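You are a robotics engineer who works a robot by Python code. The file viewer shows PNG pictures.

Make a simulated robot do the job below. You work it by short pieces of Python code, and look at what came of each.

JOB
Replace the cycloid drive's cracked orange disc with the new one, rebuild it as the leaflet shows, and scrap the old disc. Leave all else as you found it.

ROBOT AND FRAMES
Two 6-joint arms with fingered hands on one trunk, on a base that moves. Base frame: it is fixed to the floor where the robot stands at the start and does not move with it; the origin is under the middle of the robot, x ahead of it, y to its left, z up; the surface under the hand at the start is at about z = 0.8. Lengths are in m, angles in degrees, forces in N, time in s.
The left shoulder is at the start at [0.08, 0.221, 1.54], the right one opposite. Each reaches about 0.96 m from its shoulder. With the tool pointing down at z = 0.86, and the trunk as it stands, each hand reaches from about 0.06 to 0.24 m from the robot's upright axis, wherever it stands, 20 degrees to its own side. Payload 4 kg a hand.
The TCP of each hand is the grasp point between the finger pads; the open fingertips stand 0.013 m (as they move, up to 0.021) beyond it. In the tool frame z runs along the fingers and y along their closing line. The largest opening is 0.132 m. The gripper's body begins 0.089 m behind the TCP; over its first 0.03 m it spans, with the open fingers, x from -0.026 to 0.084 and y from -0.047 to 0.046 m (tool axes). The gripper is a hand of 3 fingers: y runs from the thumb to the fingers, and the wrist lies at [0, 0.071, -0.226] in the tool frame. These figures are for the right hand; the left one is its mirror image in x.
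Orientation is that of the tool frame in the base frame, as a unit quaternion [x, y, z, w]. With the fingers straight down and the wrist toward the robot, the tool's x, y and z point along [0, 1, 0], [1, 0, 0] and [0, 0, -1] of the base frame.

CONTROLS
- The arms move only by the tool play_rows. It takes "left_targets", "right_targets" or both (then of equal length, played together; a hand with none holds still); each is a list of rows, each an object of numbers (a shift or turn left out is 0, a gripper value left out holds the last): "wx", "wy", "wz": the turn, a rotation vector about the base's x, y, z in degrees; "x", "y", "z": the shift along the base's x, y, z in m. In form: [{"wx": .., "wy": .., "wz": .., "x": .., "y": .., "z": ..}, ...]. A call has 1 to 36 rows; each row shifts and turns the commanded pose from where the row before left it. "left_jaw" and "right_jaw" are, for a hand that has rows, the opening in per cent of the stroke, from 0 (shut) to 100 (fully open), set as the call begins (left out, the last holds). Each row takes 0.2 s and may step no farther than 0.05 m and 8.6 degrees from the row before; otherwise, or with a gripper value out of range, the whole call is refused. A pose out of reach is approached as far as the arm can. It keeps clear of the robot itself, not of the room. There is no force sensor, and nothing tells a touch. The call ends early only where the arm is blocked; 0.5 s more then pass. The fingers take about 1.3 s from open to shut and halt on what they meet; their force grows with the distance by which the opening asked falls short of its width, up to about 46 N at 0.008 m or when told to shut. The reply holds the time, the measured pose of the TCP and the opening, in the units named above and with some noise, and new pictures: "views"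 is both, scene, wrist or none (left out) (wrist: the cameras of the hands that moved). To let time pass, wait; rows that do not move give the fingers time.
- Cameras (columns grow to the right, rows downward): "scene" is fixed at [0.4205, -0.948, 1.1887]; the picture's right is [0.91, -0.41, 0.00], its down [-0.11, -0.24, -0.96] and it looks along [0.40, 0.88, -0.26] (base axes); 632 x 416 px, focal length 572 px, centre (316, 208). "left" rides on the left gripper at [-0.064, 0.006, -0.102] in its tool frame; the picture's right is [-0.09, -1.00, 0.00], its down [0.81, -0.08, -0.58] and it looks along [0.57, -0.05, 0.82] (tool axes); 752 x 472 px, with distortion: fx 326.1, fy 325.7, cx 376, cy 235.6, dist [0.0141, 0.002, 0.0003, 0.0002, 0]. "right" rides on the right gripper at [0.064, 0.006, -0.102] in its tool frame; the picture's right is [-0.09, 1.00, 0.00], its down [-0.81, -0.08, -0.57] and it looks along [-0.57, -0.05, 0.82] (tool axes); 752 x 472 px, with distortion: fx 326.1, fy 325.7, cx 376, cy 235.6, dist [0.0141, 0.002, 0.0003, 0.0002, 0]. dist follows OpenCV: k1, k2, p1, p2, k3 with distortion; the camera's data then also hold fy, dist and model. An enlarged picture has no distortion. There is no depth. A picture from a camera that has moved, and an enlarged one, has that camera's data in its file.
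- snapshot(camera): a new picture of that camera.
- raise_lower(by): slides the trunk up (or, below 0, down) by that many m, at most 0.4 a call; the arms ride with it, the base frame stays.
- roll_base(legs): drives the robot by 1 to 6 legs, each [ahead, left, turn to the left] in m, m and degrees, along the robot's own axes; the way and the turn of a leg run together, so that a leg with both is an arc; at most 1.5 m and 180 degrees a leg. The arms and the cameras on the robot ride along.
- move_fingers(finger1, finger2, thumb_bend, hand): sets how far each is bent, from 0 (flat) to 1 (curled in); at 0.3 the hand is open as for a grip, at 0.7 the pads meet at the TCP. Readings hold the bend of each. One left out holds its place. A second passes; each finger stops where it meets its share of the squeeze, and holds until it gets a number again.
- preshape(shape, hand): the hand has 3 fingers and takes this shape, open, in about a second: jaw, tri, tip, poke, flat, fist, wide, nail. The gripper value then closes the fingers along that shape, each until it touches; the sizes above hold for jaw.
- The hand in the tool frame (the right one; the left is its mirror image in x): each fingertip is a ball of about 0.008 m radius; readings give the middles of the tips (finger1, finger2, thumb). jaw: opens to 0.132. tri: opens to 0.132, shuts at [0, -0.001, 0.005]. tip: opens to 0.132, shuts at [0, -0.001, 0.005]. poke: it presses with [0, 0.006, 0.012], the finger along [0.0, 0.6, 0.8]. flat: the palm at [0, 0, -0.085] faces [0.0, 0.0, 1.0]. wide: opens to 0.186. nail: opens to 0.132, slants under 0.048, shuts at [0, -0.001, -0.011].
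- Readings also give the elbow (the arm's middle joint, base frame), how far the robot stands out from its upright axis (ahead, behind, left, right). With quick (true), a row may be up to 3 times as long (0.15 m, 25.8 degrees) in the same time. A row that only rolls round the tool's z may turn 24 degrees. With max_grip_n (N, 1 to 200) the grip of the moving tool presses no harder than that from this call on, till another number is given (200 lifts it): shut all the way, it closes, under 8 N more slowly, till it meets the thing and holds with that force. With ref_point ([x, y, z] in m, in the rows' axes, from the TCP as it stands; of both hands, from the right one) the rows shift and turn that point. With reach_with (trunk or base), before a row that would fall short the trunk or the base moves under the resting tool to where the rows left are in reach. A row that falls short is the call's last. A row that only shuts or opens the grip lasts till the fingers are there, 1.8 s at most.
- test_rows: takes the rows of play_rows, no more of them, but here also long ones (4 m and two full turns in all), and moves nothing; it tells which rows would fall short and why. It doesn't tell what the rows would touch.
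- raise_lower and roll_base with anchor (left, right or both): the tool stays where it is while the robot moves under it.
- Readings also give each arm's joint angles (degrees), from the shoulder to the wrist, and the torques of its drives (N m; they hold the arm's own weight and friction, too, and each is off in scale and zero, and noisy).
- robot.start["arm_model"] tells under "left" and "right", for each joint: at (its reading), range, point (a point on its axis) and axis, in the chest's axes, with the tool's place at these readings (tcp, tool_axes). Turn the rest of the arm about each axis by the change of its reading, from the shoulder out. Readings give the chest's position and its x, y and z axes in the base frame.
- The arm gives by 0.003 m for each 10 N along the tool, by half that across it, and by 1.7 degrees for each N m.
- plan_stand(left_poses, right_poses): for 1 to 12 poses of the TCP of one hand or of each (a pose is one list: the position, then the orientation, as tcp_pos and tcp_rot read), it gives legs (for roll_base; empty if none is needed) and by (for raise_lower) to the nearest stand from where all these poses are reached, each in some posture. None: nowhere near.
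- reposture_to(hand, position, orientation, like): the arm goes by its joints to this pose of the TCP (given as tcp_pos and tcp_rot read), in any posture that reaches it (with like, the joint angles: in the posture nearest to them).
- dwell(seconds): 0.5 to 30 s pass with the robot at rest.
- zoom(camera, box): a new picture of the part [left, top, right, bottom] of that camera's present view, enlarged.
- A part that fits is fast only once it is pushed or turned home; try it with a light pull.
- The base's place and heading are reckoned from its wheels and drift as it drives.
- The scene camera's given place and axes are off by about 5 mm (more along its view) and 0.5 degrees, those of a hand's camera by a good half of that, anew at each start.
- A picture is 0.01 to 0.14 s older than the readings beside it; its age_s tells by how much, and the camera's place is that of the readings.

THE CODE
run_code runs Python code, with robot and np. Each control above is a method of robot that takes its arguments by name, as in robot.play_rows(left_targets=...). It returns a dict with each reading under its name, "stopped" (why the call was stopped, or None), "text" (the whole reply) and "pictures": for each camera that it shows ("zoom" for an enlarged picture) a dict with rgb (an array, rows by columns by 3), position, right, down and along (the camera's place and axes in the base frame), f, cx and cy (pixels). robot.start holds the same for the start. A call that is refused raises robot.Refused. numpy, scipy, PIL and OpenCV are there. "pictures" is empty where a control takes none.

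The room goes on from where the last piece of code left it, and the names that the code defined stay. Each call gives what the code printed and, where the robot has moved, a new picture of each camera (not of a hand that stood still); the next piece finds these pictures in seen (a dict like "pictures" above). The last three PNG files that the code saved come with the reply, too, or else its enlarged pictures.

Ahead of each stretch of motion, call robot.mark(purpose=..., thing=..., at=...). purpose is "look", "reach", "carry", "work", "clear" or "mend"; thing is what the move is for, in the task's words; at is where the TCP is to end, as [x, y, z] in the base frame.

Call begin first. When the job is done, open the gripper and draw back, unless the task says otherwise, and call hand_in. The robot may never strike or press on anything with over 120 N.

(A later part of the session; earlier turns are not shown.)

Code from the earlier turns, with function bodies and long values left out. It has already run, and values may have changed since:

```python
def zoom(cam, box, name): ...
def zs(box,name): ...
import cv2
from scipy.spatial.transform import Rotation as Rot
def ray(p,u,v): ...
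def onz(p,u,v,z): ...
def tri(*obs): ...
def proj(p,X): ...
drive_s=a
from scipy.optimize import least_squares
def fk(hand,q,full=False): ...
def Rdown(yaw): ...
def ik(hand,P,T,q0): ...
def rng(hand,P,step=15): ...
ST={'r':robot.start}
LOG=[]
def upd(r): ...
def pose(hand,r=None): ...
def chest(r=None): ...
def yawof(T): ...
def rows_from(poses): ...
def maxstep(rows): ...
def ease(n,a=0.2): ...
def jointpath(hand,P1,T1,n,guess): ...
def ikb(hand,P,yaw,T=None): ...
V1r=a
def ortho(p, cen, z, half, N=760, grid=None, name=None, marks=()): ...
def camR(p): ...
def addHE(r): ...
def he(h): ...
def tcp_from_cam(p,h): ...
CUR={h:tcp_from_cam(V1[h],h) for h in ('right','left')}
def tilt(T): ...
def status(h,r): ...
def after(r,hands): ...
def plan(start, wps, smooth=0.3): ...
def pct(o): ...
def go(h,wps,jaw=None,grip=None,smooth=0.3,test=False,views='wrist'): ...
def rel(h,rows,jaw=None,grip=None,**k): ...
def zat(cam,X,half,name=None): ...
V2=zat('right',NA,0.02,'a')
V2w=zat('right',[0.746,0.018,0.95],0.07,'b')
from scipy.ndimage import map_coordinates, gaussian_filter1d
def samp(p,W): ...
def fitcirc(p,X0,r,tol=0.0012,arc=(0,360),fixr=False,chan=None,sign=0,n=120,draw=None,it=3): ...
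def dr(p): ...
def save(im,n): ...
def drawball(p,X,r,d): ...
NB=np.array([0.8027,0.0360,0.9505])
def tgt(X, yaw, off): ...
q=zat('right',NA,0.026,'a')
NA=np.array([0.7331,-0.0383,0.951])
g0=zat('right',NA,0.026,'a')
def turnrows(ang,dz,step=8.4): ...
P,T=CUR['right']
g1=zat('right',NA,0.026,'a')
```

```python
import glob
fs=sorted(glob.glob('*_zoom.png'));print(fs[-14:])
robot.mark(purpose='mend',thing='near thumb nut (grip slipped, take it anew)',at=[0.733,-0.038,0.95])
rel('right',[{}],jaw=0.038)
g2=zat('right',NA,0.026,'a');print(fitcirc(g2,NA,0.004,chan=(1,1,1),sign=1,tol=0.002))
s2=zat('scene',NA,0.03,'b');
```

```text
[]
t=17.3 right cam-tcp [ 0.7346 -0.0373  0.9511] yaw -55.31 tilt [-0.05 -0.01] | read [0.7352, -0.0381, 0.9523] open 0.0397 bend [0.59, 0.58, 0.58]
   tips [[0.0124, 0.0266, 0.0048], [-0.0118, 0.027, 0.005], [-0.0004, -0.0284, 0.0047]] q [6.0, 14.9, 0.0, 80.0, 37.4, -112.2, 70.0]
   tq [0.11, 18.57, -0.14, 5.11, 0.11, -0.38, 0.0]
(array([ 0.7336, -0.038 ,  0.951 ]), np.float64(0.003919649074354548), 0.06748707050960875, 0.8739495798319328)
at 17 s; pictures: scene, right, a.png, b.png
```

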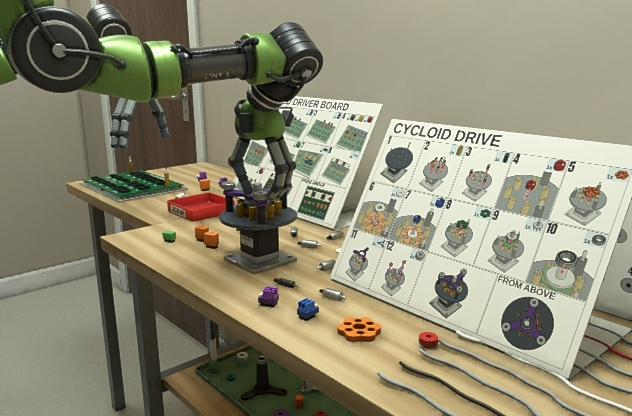

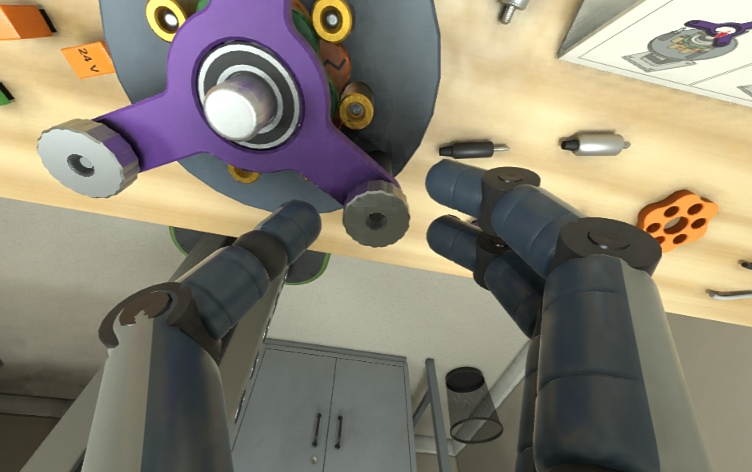

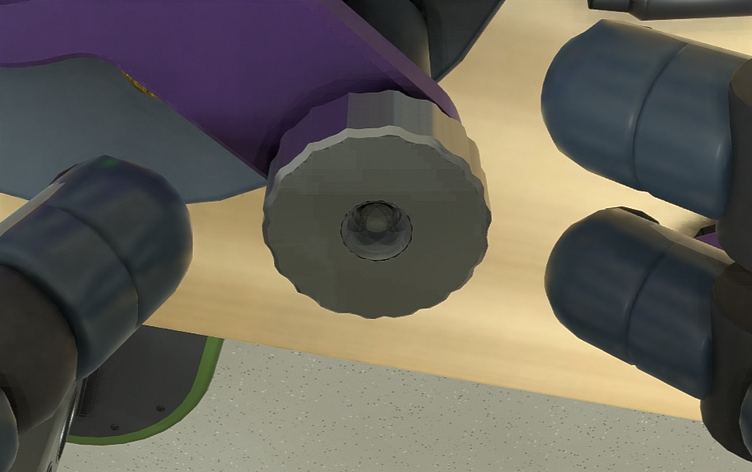

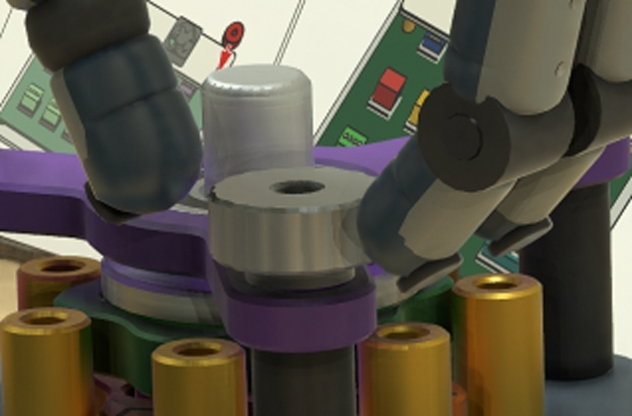

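```python
def warp(src,dst):
    k=dst['f']/src['f']
    M=np.array([[k,0,dst['cx']-k*src['cx']+(k-1)*.5],[0,k,dst['cy']-k*src['cy']+(k-1)*.5]])
    return cv2.warpAffine(src['rgb'],M,dst['rgb'].shape[1::-1],flags=cv2.INTER_CUBIC)
w_=warp(drive_s,s2)
both=np.hstack([w_[130:380,180:420],s2['rgb'][130:380,180:420]])
both=cv2.resize(both,None,fx=2,fy=2,interpolation=cv2.INTER_CUBIC)
save(both,'a')
def knurl(p,X):
    th=np.radians(np.arange(0,360,1.));D=np.stack([np.cos(th),np.sin(th),0*th],1);s=np.linspace(0.0112,0.0126,57)
    C,ok=samp(p,np.array(X)+D[:,None,:]*s[None,:,None])
    G=np.linalg.norm(gaussian_filter1d(C,2,axis=1,order=1),axis=2);r=s[G.argmax(1)];r=r-r.mean()
    F=np.fft.rfft(r);k=np.argmax(np.abs(F[10:40]))+10
    return k,round(float(-np.degrees(np.angle(F[k]))/k%(360/k)),2),round(float(abs(F[k])/180*1000),3)
for p in (V2,q,g0,g1,g2):
    X=fitcirc(p,NA,0.004,chan=(1,1,1),sign=1,tol=0.002)[0];print(X,knurl(p,X))
o1=ortho(V2,NA,0.951,0.016,N=400);o2=ortho(g2,NA,0.951,0.016,N=400);save(np.hstack([o1,o2]),'b')
```

```text
[ 0.7334 -0.0387  0.951 ] (np.int64(18), 17.5, 0.152)
[ 0.733  -0.0381  0.951 ] (np.int64(18), 17.43, 0.151)
[ 0.7332 -0.0402  0.951 ] (np.int64(18), 17.65, 0.145)
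[ 0.7326 -0.0382  0.951 ] (np.int64(18), 1.96, 0.132)
[ 0.7336 -0.038   0.951 ] (np.int64(18), 3.78, 0.095)
at 17 s; pictures: a.png, b.png
```

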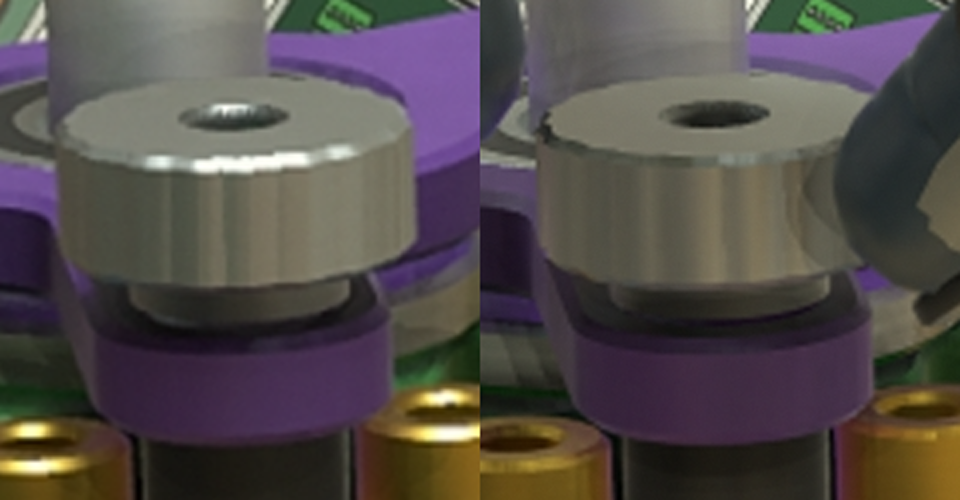

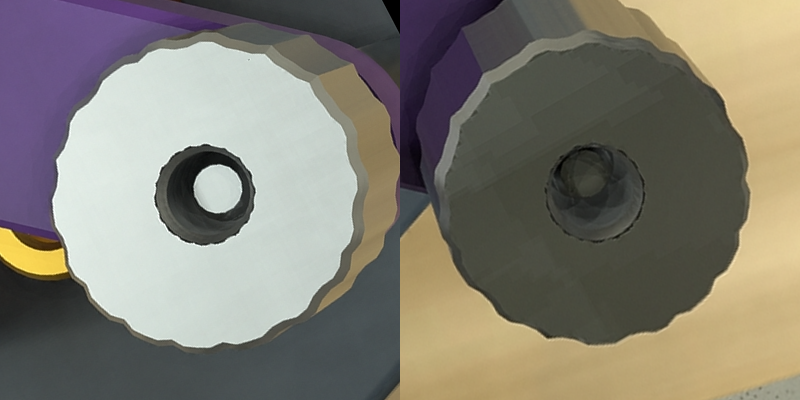

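```python
robot.mark(purpose='work',thing='near thumb nut (unscrew)',at=[0.733,-0.038,0.95])
def kn(p,X):
    X=fitcirc(p,X,0.004,chan=(1,1,1),sign=1,tol=0.002)[0]
    return X,knurl(p,X)
rel('right',turnrows(-103,0.0))
p=zat('right',NA,0.026,'a');X,k=kn(p,NA);P,T=CUR['right'];print(X,k,'nut in tool',T.T@(X-P))
s3=zat('scene',NA,0.03,'b')
```

```text
t=20.7 right cam-tcp [ 0.7349 -0.0367  0.9526] yaw -157.78 tilt [ 0.27 -0.09] | read [0.7349, -0.0386, 0.9524] open 0.0389 bend [0.59, 0.58, 0.58]
   tips [[0.0124, 0.0266, 0.0048], [-0.0118, 0.027, 0.005], [-0.0004, -0.0284, 0.0047]] q [-0.4, -0.7, 0.0, 99.5, 7.4, -59.2, 168.2]
   tq [-0.33, 13.56, -0.44, 5.66, -0.18, 0.55, 0.07]
[ 0.7334 -0.0382  0.951 ] (np.int64(18), 4.09, 0.154) nut in tool [0.0008 0.002  0.0016]
at 21 s; pictures: scene, right, a.png, b.png
```

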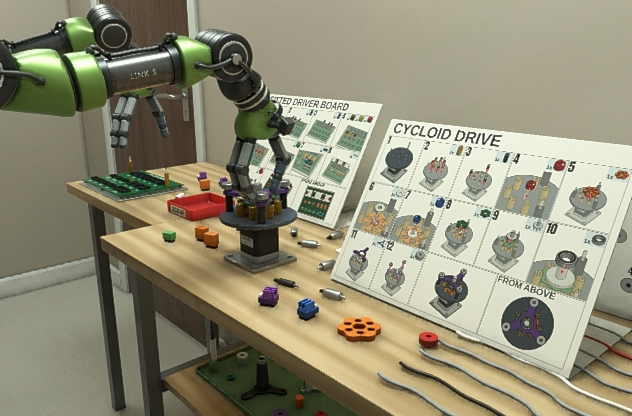

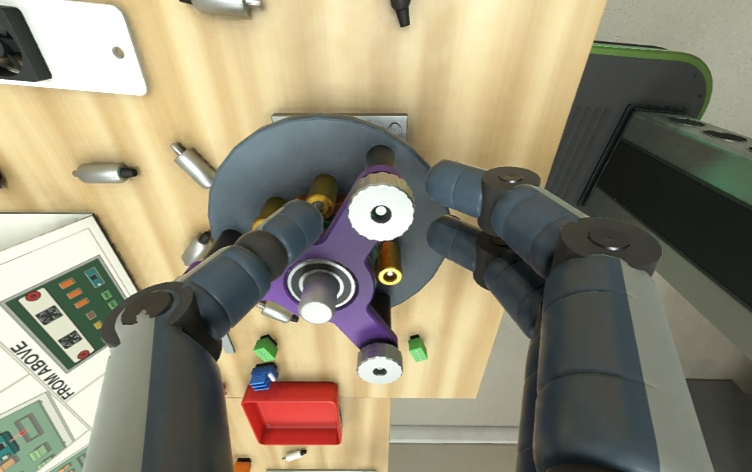

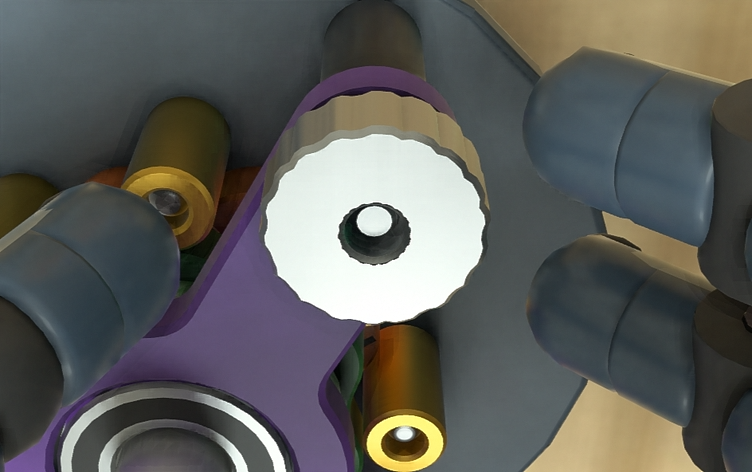

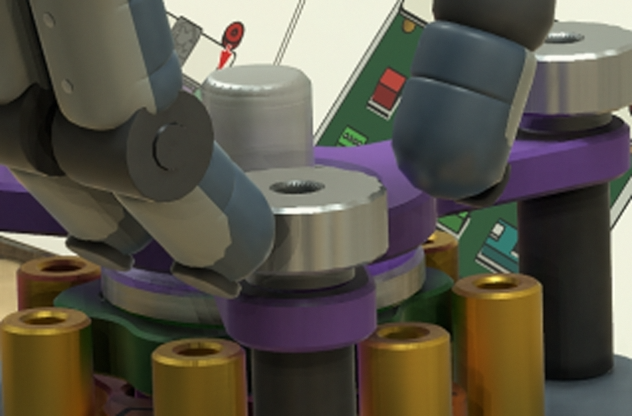

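```python
P,T=CUR['right'];d=T@np.array([0,0.001,0.0015])
rel('right',[dict(x=d[0],y=d[1],z=d[2]),{},{}],jaw=0.0,grip=12)
p=zat('right',NA,0.026);print(kn(p,NA))
rel('right',turnrows(35,0.0,step=6))
p=zat('right',NA,0.026,'a');print(kn(p,NA))
s4=zat('scene',NA,0.03,'b')
```

```text
t=21.8 right cam-tcp [ 0.7332 -0.0378  0.9511] yaw -157.74 tilt [ 0.25 -0.22] | read [0.7341, -0.0383, 0.9512] open 0.0176 bend [0.64, 0.64, 0.64]
   tips [[0.0116, 0.0164, 0.0056], [-0.0115, 0.0169, 0.0048], [-0.0002, -0.0195, 0.0049]] q [-0.4, -0.9, 0.0, 99.4, 7.4, -58.9, 168.1]
   tq [0.53, 12.39, -0.43, 5.78, -0.14, 0.66, 0.0]
(array([ 0.733 , -0.0388,  0.951 ]), (np.int64(18), 4.5, 0.137))
t=23.8 right cam-tcp [ 0.7334 -0.0363  0.951 ] yaw -122.88 tilt [ 0.22 -0.04] | read [0.733, -0.0367, 0.9499] open 0.0188 bend [0.65, 0.65, 0.65]
   tips [[0.0127, 0.0175, 0.0044], [-0.0119, 0.0164, 0.0034], [0.0, -0.0168, 0.0039]] q [5.0, 2.3, 0.0, 95.7, 31.3, -72.4, 126.7]
   tq [2.4, 15.96, -0.55, 5.81, -0.23, 0.4, -0.36]
(array([ 0.733 , -0.0379,  0.951 ]), (np.int64(18), 16.48, 0.137))
at 24 s; pictures: scene, right, a.png, b.png
```

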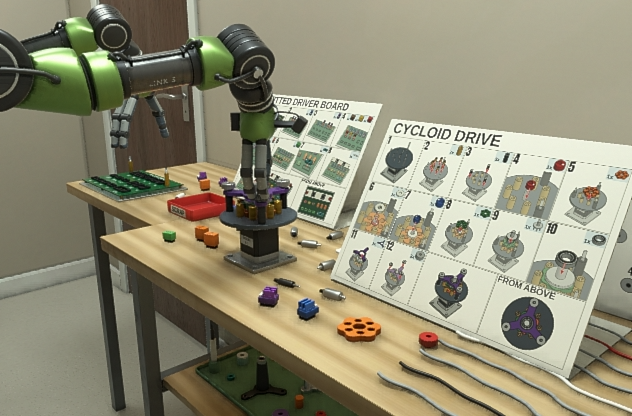

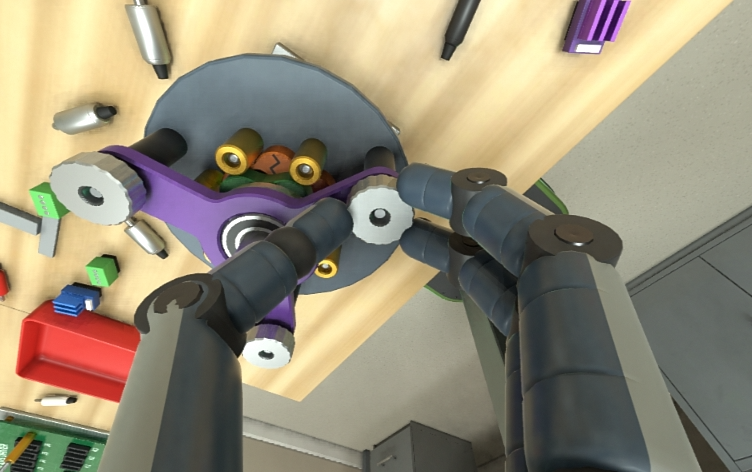

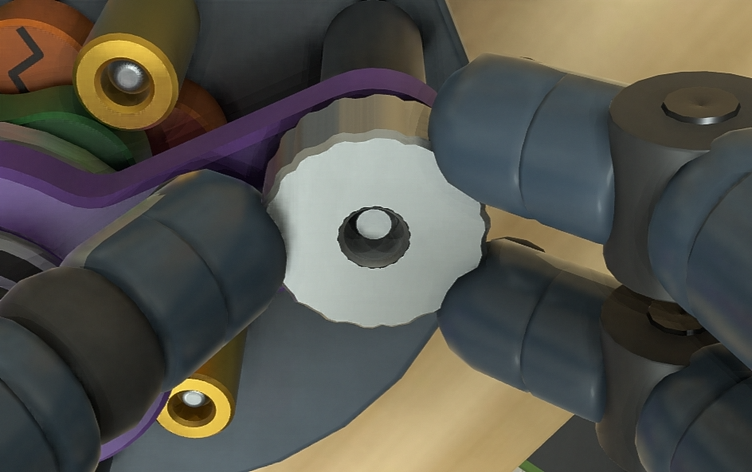

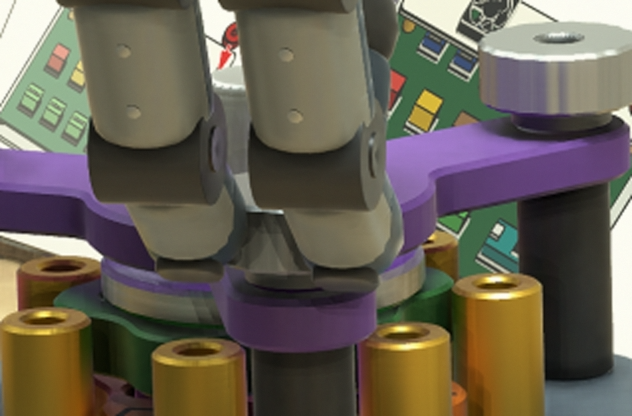

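```python
def drawcirc(p,X,r,d,col=(255,0,255)):
    th=np.linspace(0,2*np.pi,80)
    cv2.polylines(d,[np.round((proj(p,np.array(X)+r*np.stack([np.cos(th),np.sin(th),0*th],1))-.5)*16).astype(np.int32)],True,col,1,cv2.LINE_AA,4)
def tipsw(L,h='right'):
    P,T=pose(h,L);return P+np.array(L[h+'_fingertips'])@T.T
# shift of the scene picture, from the nut
print(proj(s2,NA),proj(s2,NB))
def shifted(p,du,dv): 
    q=dict(p);q['cx']=p['cx']+du;q['cy']=p['cy']+dv;return q
du,dv=np.array([297.5,187.5])-proj(s2,NA)[0]
for s,L,n in ((s2,LOG[-4],'a'),(s3,LOG[-3],'b'),(s4,LOG[-1],'c')):
    q_=shifted(s,du,dv);d=dr(s)
    for t in tipsw(L): drawball(q_,t,0.008,d)
    drawcirc(q_,NA,0.0125,d);drawcirc(q_,NA-[0,0,0.009],0.0125,d);drawcirc(q_,NB,0.0125,d)
    save(cv2.resize(d,None,fx=1.5,fy=1.5),n)
```

```text
[[320.0077 204.5686]] [[579.8371  61.3852]]
at 24 s; pictures: a.png, b.png, c.png
```

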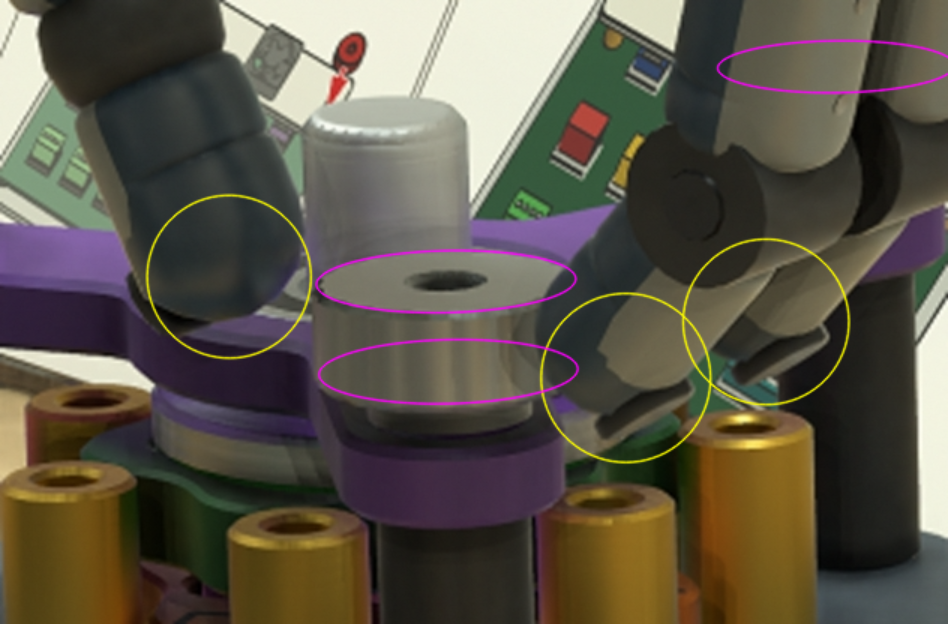

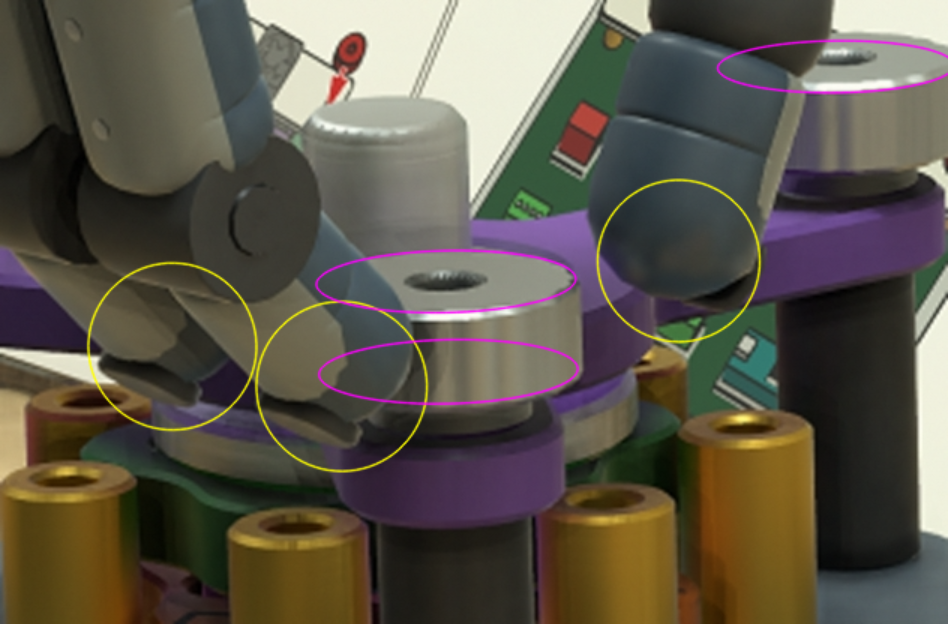

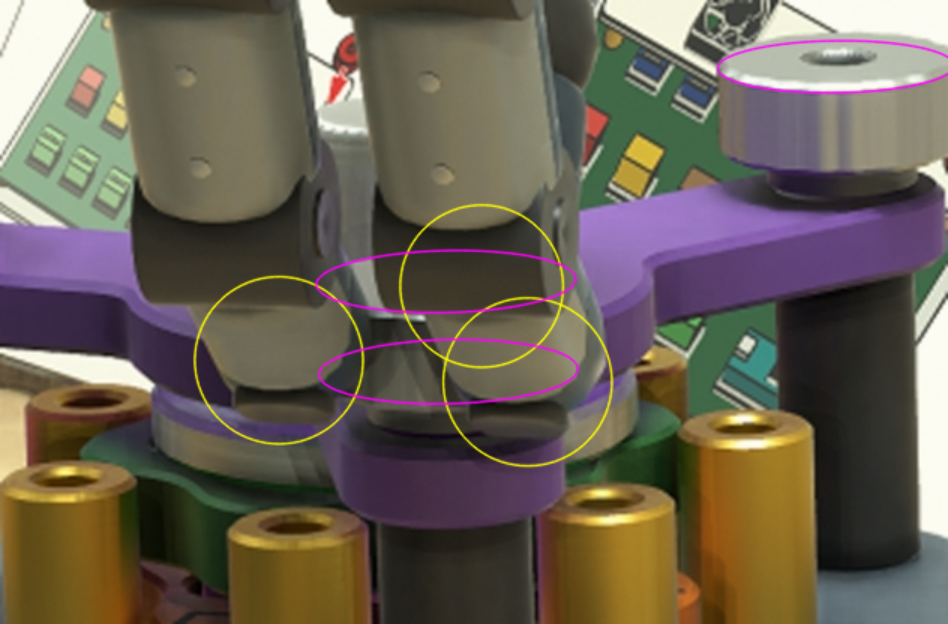

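```python
robot.mark(purpose='mend',thing='near thumb nut (grip lower)',at=[0.733,-0.038,0.9485])
rel('right',[{},{},dict(z=-0.0012,y=-0.0005),dict(z=-0.0013,y=-0.0005)],jaw=0.027)
zat('scene',NA,0.03,'c')
robot.mark(purpose='work',thing='near thumb nut (unscrew)',at=[0.733,-0.038,0.9485])
rel('right',[{}],jaw=0.0,grip=12)
p=zat('right',NA,0.026);print(kn(p,NA))
rel('right',turnrows(68,0.0,step=7))
p=zat('right',NA,0.026,'a');print(kn(p,NA))
s5=zat('scene',NA,0.03,'b')
```

```text
t=25.6 right cam-tcp [ 0.7335 -0.0383  0.9487] yaw -123.08 tilt [ 0.26 -0.03] | read [0.7334, -0.0386, 0.949] open 0.0269 bend [0.62, 0.62, 0.62]
   tips [[0.0117, 0.0216, 0.0048], [-0.0119, 0.021, 0.0043], [0.0008, -0.021, 0.0034]] q [5.2, 2.3, 0.0, 95.4, 31.3, -72.2, 126.5]
   tq [0.67, 13.5, -0.12, 5.54, 0.17, 0.31, -0.08]
t=27.1 right cam-tcp [ 0.7337 -0.038   0.9482] yaw -123.04 tilt [ 0.25 -0.05] | read [0.7336, -0.0382, 0.9486] open 0.0186 bend [0.66, 0.65, 0.64]
   tips [[0.012, 0.0158, 0.0048], [-0.0123, 0.017, 0.0042], [-0.0009, -0.0178, 0.004]] q [5.2, 2.3, 0.0, 95.4, 31.3, -72.1, 126.5]
   tq [1.15, 13.59, -0.66, 5.65, -0.09, -0.16, 0.03]
(array([ 0.733 , -0.0384,  0.951 ]), (np.int64(18), 16.74, 0.152))
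t=29.8 right cam-tcp [ 0.7321 -0.0371  0.9474] yaw -54.99 tilt [0.17 0.3 ] | read [0.7327, -0.0377, 0.9482] open 0.0186 bend [0.66, 0.65, 0.64]
   tips [[0.0122, 0.0142, 0.0047], [-0.0124, 0.0162, 0.0044], [-0.0009, -0.0178, 0.004]] q [6.2, 14.6, 0.0, 79.7, 37.3, -111.8, 69.1]
   tq [1.91, 21.18, -0.61, 5.47, -0.46, 0.01, -0.19]
(array([ 0.7323, -0.0375,  0.951 ]), (np.int64(18), 3.13, 0.102))
at 30 s; pictures: scene, right, c.png, a.png, b.png
```

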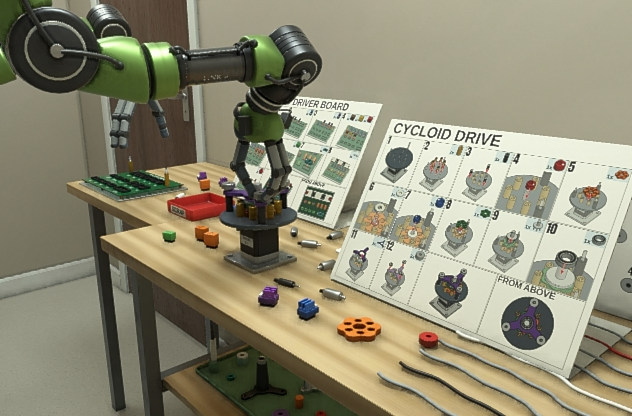

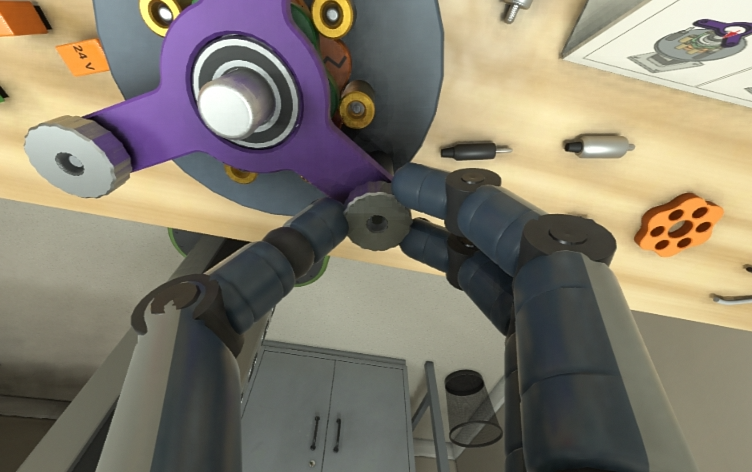

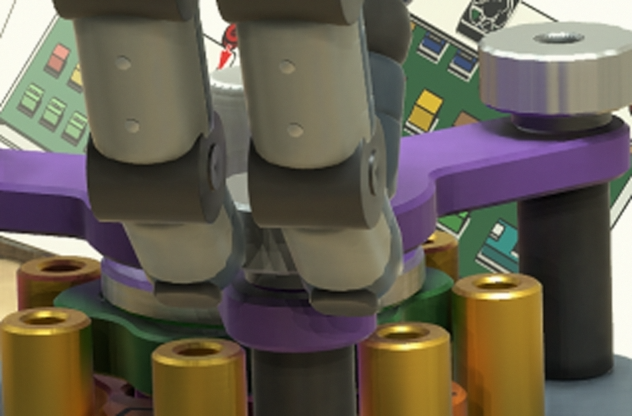

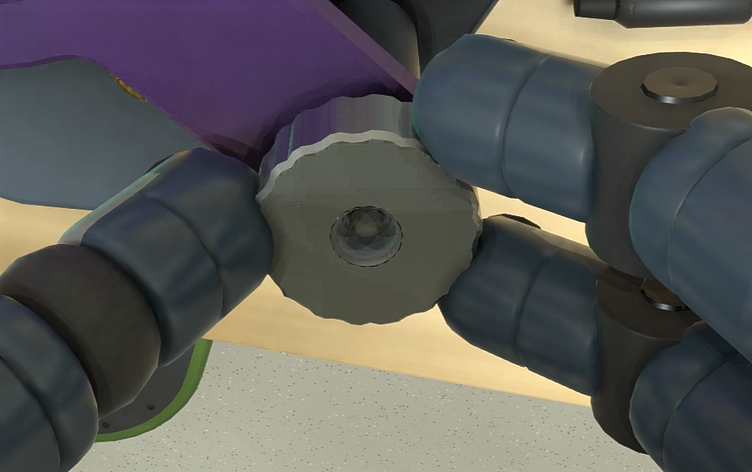

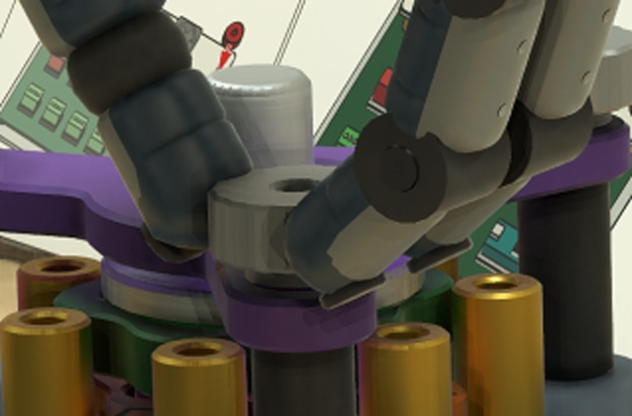

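```python
DC=np.array([0.7464,0.0188,0.93])
WIDE=[('V1',V1r),('V2',V2w)]
def wide(tag,h='right',X=None,half=0.075):
    p=zat(h,DC if X is None else X,half);WIDE.append((tag,p));return p
wide('A-55')
def nut_tool(N,h='right'):
    # nut top centre in the tool frame, depth from its known size
    p=zat(h,N,0.022);P,T=CUR[h]
    X,r_,e,fr=fitcirc(p,N,0.004,chan=(1,1,1),sign=1,tol=0.002,it=4)
    return X,r_,fr,knurl(p,X)[1],T.T@(X-P)
SCR=[]
def crop(N,txt,half=0.018):
    s=zat('scene',np.array([N[0],N[1],0.949]),half);im=cv2.resize(s['rgb'][:,86:546],(300,271),interpolation=cv2.INTER_AREA)
    im=np.ascontiguousarray(im);cv2.putText(im,txt,(3,14),0,.5,(255,0,0),1);SCR.append(im);return s
def montage(ims,name,cols=4):
    ims=list(ims)
    while len(ims)%cols: ims.append(np.zeros_like(ims[0]))
    save(np.vstack([np.hstack(ims[i:i+cols]) for i in range(0,len(ims),cols)]),name)
QUIET=[False]
_status=status
def status(h,r):
    if not QUIET[0]: _status(h,r)
    else:
        P,T=CUR[h];print(f"  t={r['clock']} {P} {r[h+'_tcp_pos']} yaw {yawof(T):.1f} open {r[h+'_opening']} bend {r[h+'_bend']}")
def est(h='right'):
    return (CUR[h][0]+np.array(ST['r'][h+'_tcp_pos']))/2
def back(N,yaw,zt,h='right'):
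    # open and swing to yaw, ending centred on the nut
    P=est(h);Y=yawof(CUR[h][1]);G=tgt([N[0],N[1],zt],yaw,[0.0003,0.001,0])
    rows=turnrows((yaw-Y+180)%360-180,0);n=len(rows);d=(G-P)/n
    for r_ in rows: r_.update(x=float(d[0]),y=float(d[1]),z=float(d[2]))
    rel(h,[{}]+rows,jaw=0.035)
def stroke(N,ang,dz,grip=12,h='right'):
    rel(h,[{},{},{}]+turnrows(ang,dz),jaw=0.0,grip=grip,ref_point=[float(x) for x in CUR[h][1]@np.array([0,0.0005,0])])
QUIET[0]=True
crop(NA,'2')
top=0.9515
for i in range(2):
    back(NA,-158,top-0.0035);print(nut_tool([NA[0],NA[1],top]));wide('A-158')
    stroke(NA,103,0.0014);top+=0.0003;print(nut_tool([NA[0],NA[1],top]));crop(NA,str(3+i))
montage(SCR,'a',3);zat('right',NA,0.026,'b');
```

```text
t=34.3 [ 0.7347 -0.0397  0.9479] [0.7362, -0.039, 0.9478] yaw -157.9 open 0.0367 bend [0.59, 0.6, 0.59]
(array([ 0.733 , -0.0402,  0.9515]), np.float64(0.003961156097484532), 1.0, 2.5, array([-0.0001,  0.0017, -0.0036]))
  t=39.2 [ 0.7338 -0.0371  0.9489] [0.7333, -0.0374, 0.9487] yaw -55.2 open 0.0182 bend [0.66, 0.65, 0.64]
(array([ 0.7333, -0.0379,  0.9518]), np.float64(0.004003050821064007), 0.8813559322033898, 6.64, array([-0.0008,  0.0004, -0.0029]))
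  t=43.6 [ 0.7343 -0.0375  0.949 ] [0.7355, -0.0389, 0.9492] yaw -157.6 open 0.0347 bend [0.6, 0.59, 0.59]
(array([ 0.7332, -0.0394,  0.9518]), np.float64(0.003963014125328526), 1.0, 7.77, array([ 0.0014,  0.0017, -0.0028]))
  t=48.4 [ 0.7319 -0.037   0.9491] [0.7334, -0.0378, 0.9497] yaw -54.8 open 0.0186 bend [0.65, 0.65, 0.64]
(array([ 0.7329, -0.0375,  0.9521]), np.float64(0.003962436024243349), 0.8898305084745762, 9.43, array([ 0.0006,  0.0009, -0.003 ]))
at 48 s; pictures: scene, a.png, b.png
```

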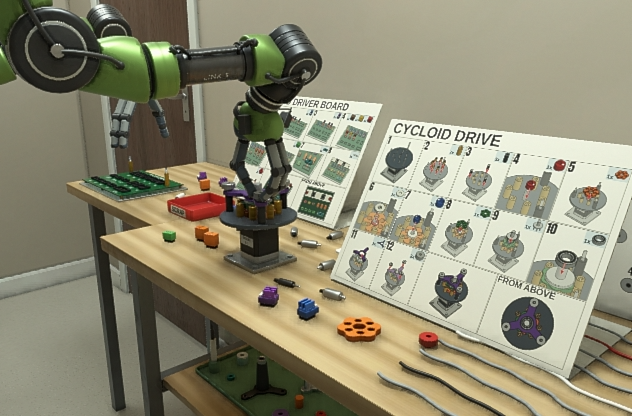

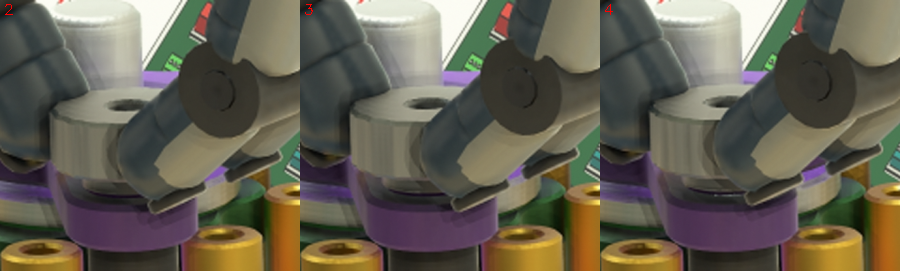

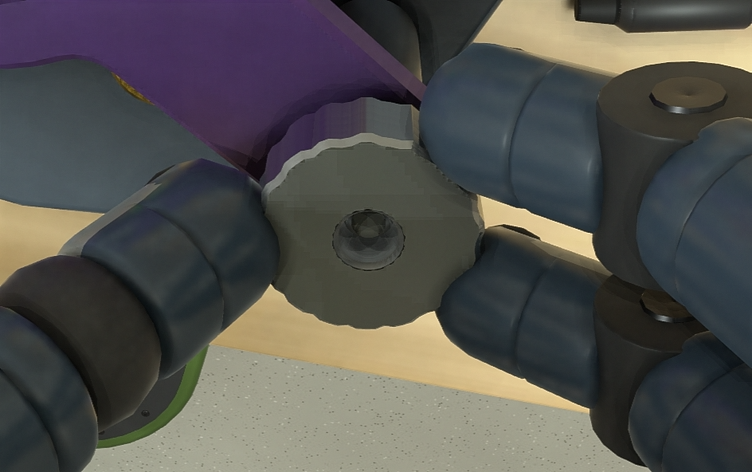

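```python
def fsc(x):
    q_=dict(drive_s);q_['position']=drive_s['position']+x
    return np.r_[(proj(q_,[[0.7331,-0.0383,0.951],[0.8026,0.0360,0.951],[0.7035,0.0586,0.951]])-np.array([[323,145],[475,54],[97,76]])).ravel(),x*100]
SOFF=least_squares(fsc,np.zeros(3),x_scale=.001);print(SOFF.x,SOFF.fun);SOFF=SOFF.x
def scor(s):
    q_=dict(s);q_['position']=s['position']+SOFF;return q_
def edge_z(s,N,r,arc,z0,z1,sign=0):
    q_=scor(s);th=np.radians(np.linspace(*arc,40));zs_=np.arange(z0,z1,0.00003)
    W=np.stack([N[0]+r*np.cos(th)[:,None]+0*zs_,N[1]+r*np.sin(th)[:,None]+0*zs_,0*th[:,None]+zs_],-1)
    C,ok=samp(q_,W);G=gaussian_filter1d(C[...,1],4,axis=1,order=1).mean(0)
    G=np.abs(G) if sign==0 else G*sign
    return float(zs_[G.argmax()]),float(G.max())
for s in (drive_s,s2,s3,s5): print(edge_z(s,NA,0.0124,(185,225),0.939,0.946,1))
def nuth(N,top,arc=(185,225)):
    s=crop(N,str(len(SCR)+2));z,g=edge_z(s,N,0.0124,arc,top-0.009-0.0012,top-0.009+0.003,1);return z+0.009,g
print(nuth(NA,top))
```

```text
[ 0.0048  0.0041 -0.0043] [-0.5072 -2.2631  0.7742  3.8992 -0.2078 -1.3882  0.4782  0.4129 -0.4286]
(0.9409799999999983, 1.079488207887779)
(0.9408599999999984, 1.751079981964897)
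(0.9392699999999997, 0.9316890772727018)
(0.9411599999999981, 0.9532346154570718)
(0.9510799999999998, 0.8414560290144937)
at 48 s; pictures: 138_zoom.png
```

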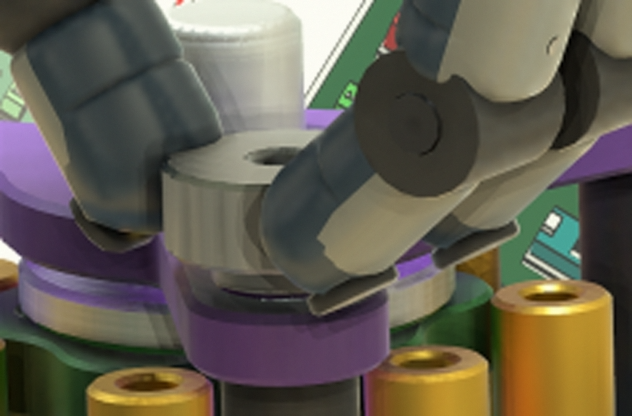

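```python
for a_,b_ in (((345,89),(302,107)),((452,108),(396,85)),((470,294),(486,216))):
    print(tri((V1r,*a_),(V2w,*b_)))
ims=[ortho(p,DC,0.9235,0.055,N=500,grid=0.01) for t,p in WIDE[:4]]
montage(ims,'a',2)
```

```text
(array([0.7803, 0.0056, 0.9183]), [0.0002, 0.0002])
(array([ 0.7571, -0.016 ,  0.9207]), [0.0001, 0.0001])
(array([0.7105, 0.0165, 0.9176]), [0.0003, 0.0003])
at 48 s; pictures: a.png
```

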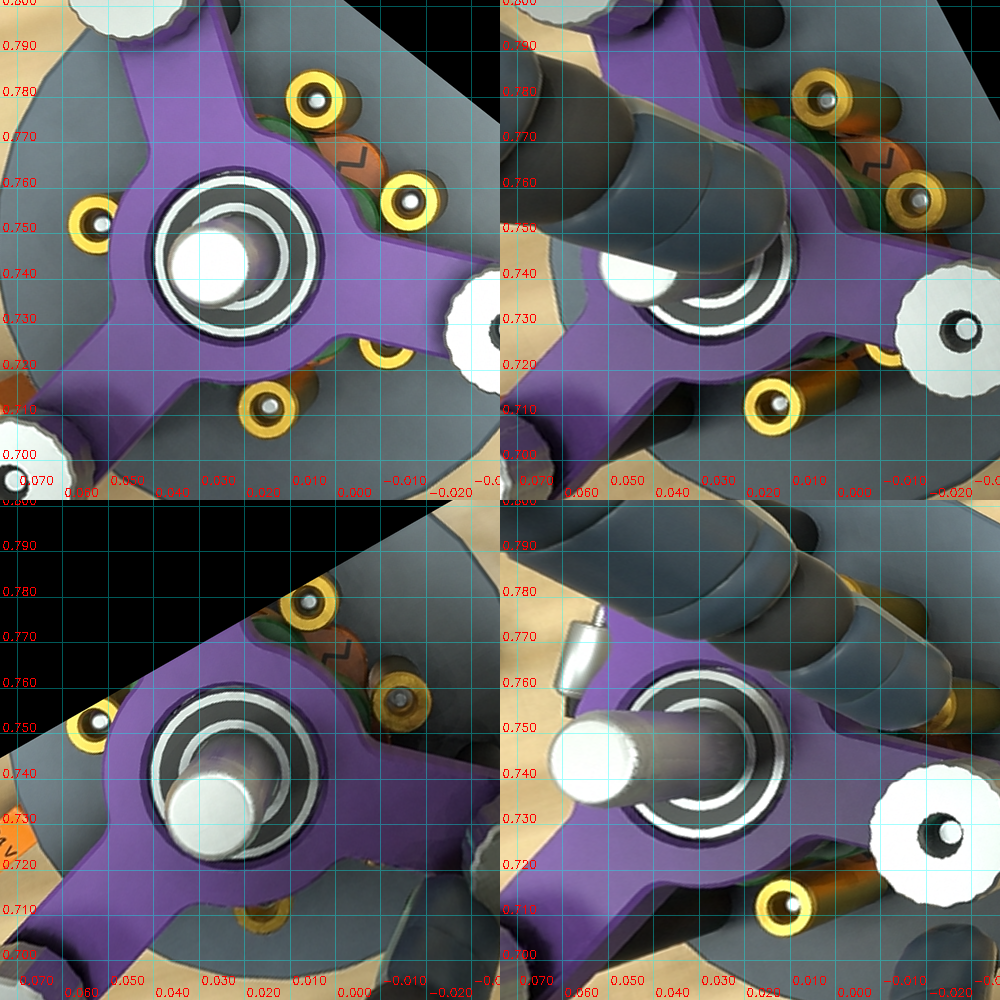

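```python
RA=np.radians(-21.5+np.arange(7)*360/7)
ROL=np.stack([0.7464+0.036*np.cos(RA),0.0188+0.036*np.sin(RA),0.919+0*RA],1);print(ROL)
ims=[ortho(p,ROL[k],0.919,0.01,N=300) for t,p in WIDE[:4] for k in (0,4)]
montage(ims,'a',4)
print(tri((WIDE[2][1],*proj(WIDE[2][1],[0.7395,0.0258,0.9235])[0]),(WIDE[3][1],*proj(WIDE[3][1],[0.7458,0.0288,0.9235])[0]),(V1r,*proj(V1r,[0.7452,0.0210,0.9235])[0])))
ims=[ortho(p,DC,0.937,0.02,N=400,grid=0.005) for t,p in WIDE[:4]]
montage(ims,'b',2)
```

```text
[[ 0.7799  0.0056  0.919 ]
 [ 0.7776  0.0368  0.919 ]
 [ 0.7518  0.0544  0.919 ]
 [ 0.7219  0.0452  0.919 ]
 [ 0.7105  0.0162  0.919 ]
 [ 0.7261 -0.0109  0.919 ]
 [ 0.757  -0.0156  0.919 ]]
(array([0.7453, 0.0206, 0.9328]), [0.0034, 0.0014, 0.0022])
at 48 s; pictures: a.png, b.png
```

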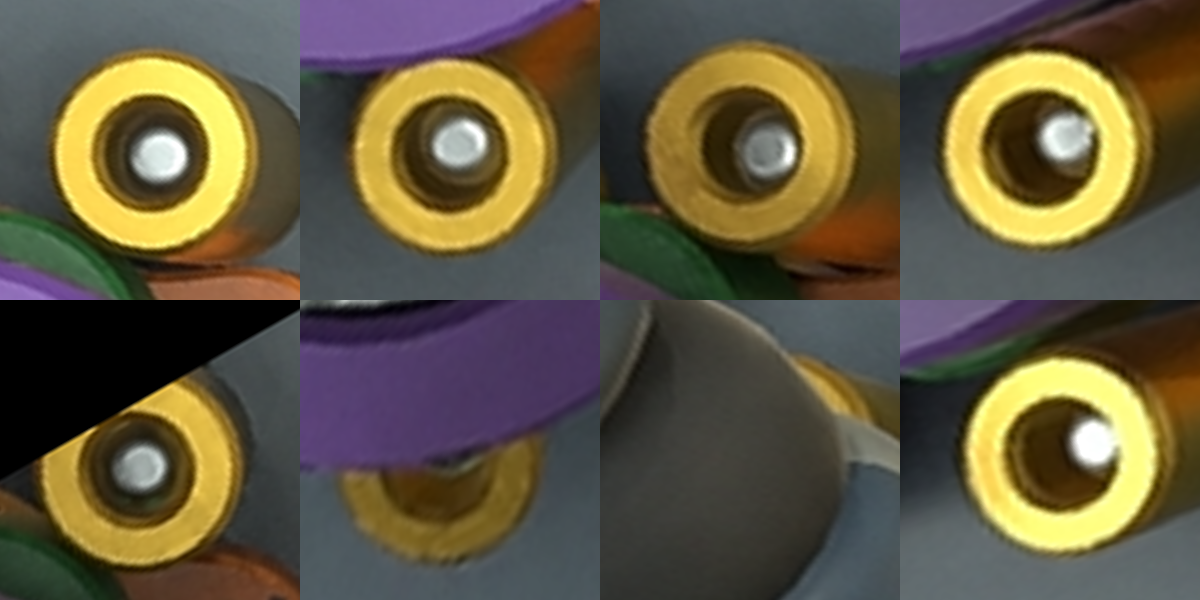

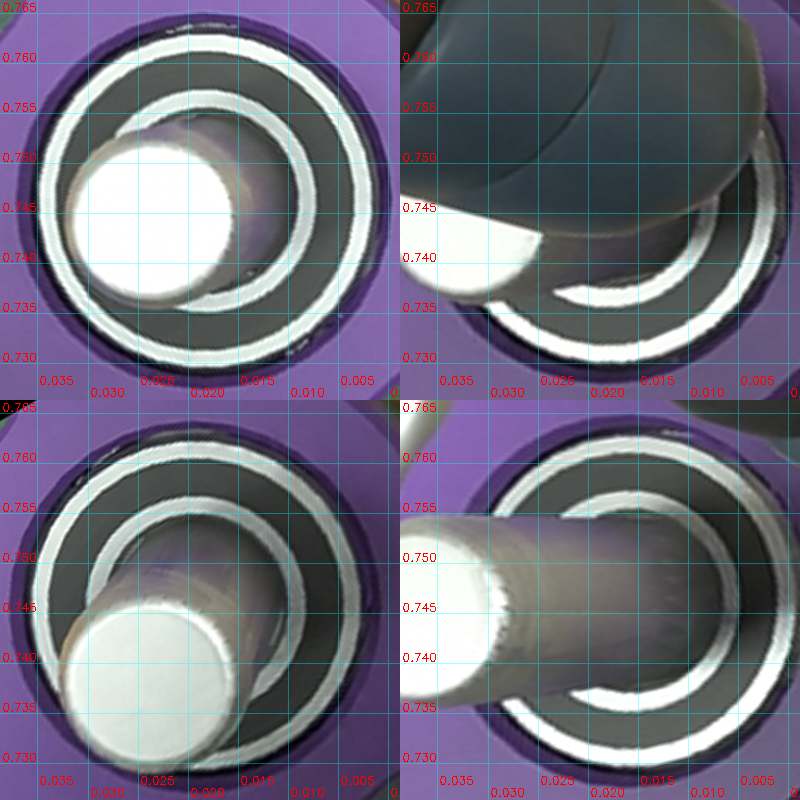

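```python
LM={f'r{k}':dict(X=ROL[k].copy(),r=0.0038,chan=(1,1,-1.5),sign=1) for k in range(7)}
LM['brg']=dict(X=np.array([0.7464,0.0186,0.9355]),r=0.015,chan=(1,1,1),sign=1)
LM['nB']=dict(X=np.array([0.8026,0.0360,0.951]),r=0.004,chan=(1,1,1),sign=1)
LM['nC']=dict(X=np.array([0.7035,0.0586,0.951]),r=0.004,chan=(1,1,1),sign=1)
HEC={'right':np.zeros(6),'left':np.zeros(6)}
def adj(p,c,n=np.zeros(6)):
    # c: mount error (camera frame: shift, rotvec); n: pose error in the base frame about the camera
    R=camR(p);q=dict(p)
    pos=np.array(p['position'])+R@c[:3]+n[:3]
    R2=Rot.from_rotvec(n[3:]).as_matrix()@R@Rot.from_rotvec(c[3:]).as_matrix()
    q['position']=pos;q['right'],q['down'],q['along']=R2.T
    return q
def seek(p,L,rad=0.003):
    # coarse search for a circle, then a fine fit
    X=L['X'];uv=proj(p,X)[0];H,W=p['rgb'].shape[:2]
    if not(5<uv[0]<W-5 and 5<uv[1]<H-5): return None
    g=np.arange(-rad,rad+1e-9,0.0003);dx,dy=np.meshgrid(g,g);th=np.linspace(0,2*np.pi,24,endpoint=False)
    D=np.stack([np.cos(th),np.sin(th),0*th],1);Cn=X+np.stack([dx.ravel(),dy.ravel(),0*dx.ravel()],1)
    a,_=samp(p,Cn[:,None,:]+D[None]*(L['r']+0.0005));b,_=samp(p,Cn[:,None,:]+D[None]*(L['r']-0.0005))
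    v=(a-b)@np.array(L['chan'],float)*L['sign'];sc=np.clip(v,-20,60).mean(1)
    if sc.max()<12: return None
    try: Xf,r_,e,fr=fitcirc(p,Cn[sc.argmax()],L['r'],chan=L['chan'],sign=L['sign'],tol=0.0007,n=72)
    except Exception: return None
    if fr<0.6 or abs(r_/L['r']-1)>0.07 or e>0.1: return None
    return Xf,r_,fr
def detect(p,names,h='right',rad=0.003):
    q=adj(p,HEC[h]);out={}
    for k in names:
        s=seek(q,LM[k],rad)
        if s: out[k]=proj(q,s[0])[0]
    return out
VIEWS=[]
for t,p in WIDE:
    o=detect(p,list(LM));VIEWS.append((t,p,o,'right'));print(t,list(o))
def BA(free=None,verbose=True):
    names=[k for k in LM if sum(k in v[2] for v in VIEWS)>=2 and (free is None or k in free)];nv=len(VIEWS)
    def unpack(x):
        c={'right':x[:6],'left':x[6:12]};n=x[12:12+6*nv].reshape(nv,6);X={k:LM[k]['X'] for k in LM}
        X.update({k:x[12+6*nv+3*i:][:3] for i,k in enumerate(names)});return c,n,X
    def f(x):
        c,n,X=unpack(x);res=[c[h]/np.r_[[.002]*3,[.004]*3] for h in c]+[(n/np.r_[[.0008]*3,[.002]*3]).ravel()]
        res+=[(X[k]-LM[k].get('X0',LM[k]['X']))/0.003 for k in names]
        for (t,p,o,h),nn in zip(VIEWS,n):
            q=adj(p,c[h],nn)
            for k,uv in o.items():
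                d=(X[k]-q['position'])@q['along'];res.append((proj(q,X[k])[0]-uv)*d/q['f']/0.00006)
        return np.concatenate(res)
    x0=np.r_[HEC['right'],HEC['left'],np.zeros(6*nv),np.concatenate([LM[k]['X'] for k in names])]
    s=least_squares(f,x0,x_scale=0.001,loss='soft_l1',f_scale=2.0);c,n,X=unpack(s.x)
    HEC.update({h:c[h].copy() for h in c})
    for k in names: LM[k]['X']=X[k].copy()
    if verbose:
        print('mount',c['right']*1000,c['left']*1000)
        for v,nn in zip(VIEWS,n): print(' ',v[0],np.round(nn*1000,1))
        for k in names: print(' ',k,np.round(X[k]*1000,2))
        r=s.fun[12+6*nv+3*len(names):];print('rms mm',np.sqrt(np.mean(r**2))*0.06,'max',np.abs(r).max()*0.06)
BA()
```

```text
V1 ['r0', 'r2', 'r4', 'r5', 'r6', 'brg', 'nB', 'nC']
V2 ['r0', 'r4', 'brg', 'nB', 'nC']
A-55 ['r0', 'r2', 'r4', 'brg', 'nC']
A-158 ['r4', 'brg', 'nC']
A-158 ['r4', 'brg', 'nC']
mount [ 1.2042 -0.5747 -0.4089 -1.7632 -5.5316 -3.9009] [-0. -0. -0. -0. -0. -0.]
  V1 [ 0.1 -0.1 -0.1  0.2  0.6  0.1]
  V2 [-0.5 -0.2 -0.6 -0.4 -0.6 -0.7]
  A-55 [ 0.9 -0.6  0.1 -0.4  0.2  0.3]
  A-158 [ 0.5  0.9  0.1  0.1 -1.7  1. ]
  A-158 [ 0.5 -0.1  0.4  0.4  0.1 -0.7]
  r0 [779.93   5.7  918.78]
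  r2 [751.76  54.69 918.9 ]
  r4 [710.26  16.28 918.74]
  brg [746.32  18.86 935.02]
  nB [802.8   36.2  949.48]
  nC [702.93  59.17 949.3 ]
rms mm 0.021470722408483585 max 0.10705037184569073
at 48 s; pictures: none, as the robot has not moved
```

```python
ACTIVE=['r0','r2','r4','brg','nB','nC']
NOISE={}
def locate(h='right',tag=None,names=None,p=None,half=0.075,X=None):
    if p is None: p=zat(h,DC if X is None else X,half)
    o=detect(p,names or ACTIVE,h)
    def f(n):
        q=adj(p,HEC[h],n);res=[n/np.r_[[.0008]*3,[.0015]*3]]
        for k,uv in o.items():
            d=(LM[k]['X']-q['position'])@q['along'];res.append((proj(q,LM[k]['X'])[0]-uv)*d/q['f']/0.00006)
        return np.concatenate(res)
    s=least_squares(f,np.zeros(6),x_scale=.001,loss='soft_l1',f_scale=2.);n=s.x
    NOISE[h]=n;CUR[h]=tcp_from_cam(adj(p,np.zeros(6),n),h)
    if tag: VIEWS.append((tag,p,o,h))
    ST['loc']=(len(o),float(np.abs(s.fun[6:]).max()*0.06) if o else 0)
    return adj(p,HEC[h],n)
def zc(h,X,half,name=None):
    return adj(zat(h,X,half,name),HEC[h],NOISE.get(h,np.zeros(6)))
_after=after
def after(r,hands):
    for h in hands: NOISE[h]=np.zeros(6)
    return _after(r,hands)
def nut_state(N,top,h='right'):
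    locate(h);p=zc(h,[N[0],N[1],top],0.022)
    L=dict(X=np.array([N[0],N[1],top]),r=0.004,chan=(1,1,1),sign=1)
    s=seek(p,L)
    if s is None:
        X,r_,e,fr=fitcirc(p,L['X'],0.0121,tol=0.002,it=4);X,r_,e,fr=fitcirc(p,X,0.004,tol=0.0006)
    else: X=s[0]
    o=p['position'];d=X-o;t=(np.array(N[:2])-o[:2])@d[:2]/(d[:2]@d[:2]);Y=o+d*t
    P,T=CUR[h]
    return Y[2],np.linalg.norm(Y[:2]-N[:2]),knurl(p,X)[1],T.T@(Y-P)
NA=np.array([0.7333,-0.0388,0.9494]);NB=LM['nB']['X'].copy();NC=LM['nC']['X'].copy()
def back(N,yaw,zt,h='right'):
    P=CUR[h][0];Y=yawof(CUR[h][1]);G=tgt([N[0],N[1],zt],yaw,[0.0,0.0008,0])-BIAS
    d=G-P
    rel(h,[{}]+turnrows((yaw-Y+180)%360-180,0,step=15)+[dict(x=float(d[0]),y=float(d[1]),z=float(d[2]))],jaw=0.035)
def stroke(N,ang,dz,grip=12,h='right'):
    rel(h,[{},{}]+turnrows(ang,dz),jaw=0.0,grip=grip,ref_point=[float(x) for x in CUR[h][1]@np.array([0,0.0005,0])])
BIAS=np.zeros(3)
top,e,k,tl=nut_state(NA,0.9505);print(top,e,k,tl,ST['loc'],CUR['right'][0])
for i in range(3):
    back(NA,-158,top-0.0040);z,e,k,tl=nut_state(NA,top);print('open',round(z,5),round(e,5),k,tl,ST['loc'])
    stroke(NA,103,0.0014);z,e,k,tl=nut_state(NA,top+0.0003);print('held',round(z,5),round(e,5),k,tl,ST['loc']);crop(NA,str(5+i))
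    if z-top>0.0008: print('free?');break
    top=z
montage(SCR[-4:],'a',4);zat('right',NA,0.026,'b');
```

```text
0.9504158921328654 0.00012430810992437419 9.47 [-0.0001  0.0014 -0.0014] (5, 0.032690455818915096) [ 0.7325 -0.0375  0.949 ]
  t=51.9 [ 0.7344 -0.0383  0.947 ] [0.7352, -0.0397, 0.9479] yaw -158.1 open 0.0339 bend [0.6, 0.59, 0.6]
open 0.95056 0.0004 9.48 [-0.0003  0.0023 -0.0021] (3, 0.03192936476025071)
  t=56.0 [ 0.7324 -0.0371  0.9484] [0.7322, -0.0371, 0.9488] yaw -55.4 open 0.0178 bend [0.65, 0.65, 0.65]
held 0.95073 8e-05 5.74 [-0.0002  0.0017 -0.0026] (5, 0.04160564572789298)
  t=59.4 [ 0.7361 -0.0399  0.9472] [0.7359, -0.0404, 0.9489] yaw -157.7 open 0.0354 bend [0.6, 0.6, 0.59]
open 0.95077 0.00029 6.71 [-0.0018  0.0021 -0.002 ] (2, 0.020279854569000073)
  t=64.0 [ 0.7342 -0.0369  0.9476] [0.7342, -0.0372, 0.9483] yaw -54.8 open 0.0172 bend [0.68, 0.65, 0.64]
held 0.95116 0.0001 4.5 [-0.0022  0.0004 -0.0024] (5, 0.045801397627371794)
  t=67.2 [ 0.7338 -0.0397  0.9473] [0.7352, -0.0411, 0.9474] yaw -158.1 open 0.0362 bend [0.6, 0.6, 0.59]
open 0.95105 0.00033 8.03 [-0.0017  0.0014 -0.0031] (3, 0.028041053003373784)
  t=71.6 [ 0.7336 -0.0373  0.9476] [0.7345, -0.0381, 0.949] yaw -55.1 open 0.0186 bend [0.67, 0.66, 0.64]
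held 0.95149 0.0001 5.85 [-0.0012  0.0002 -0.0031] (4, 0.04271206257936443)
at 72 s; pictures: scene, a.png, b.png
```

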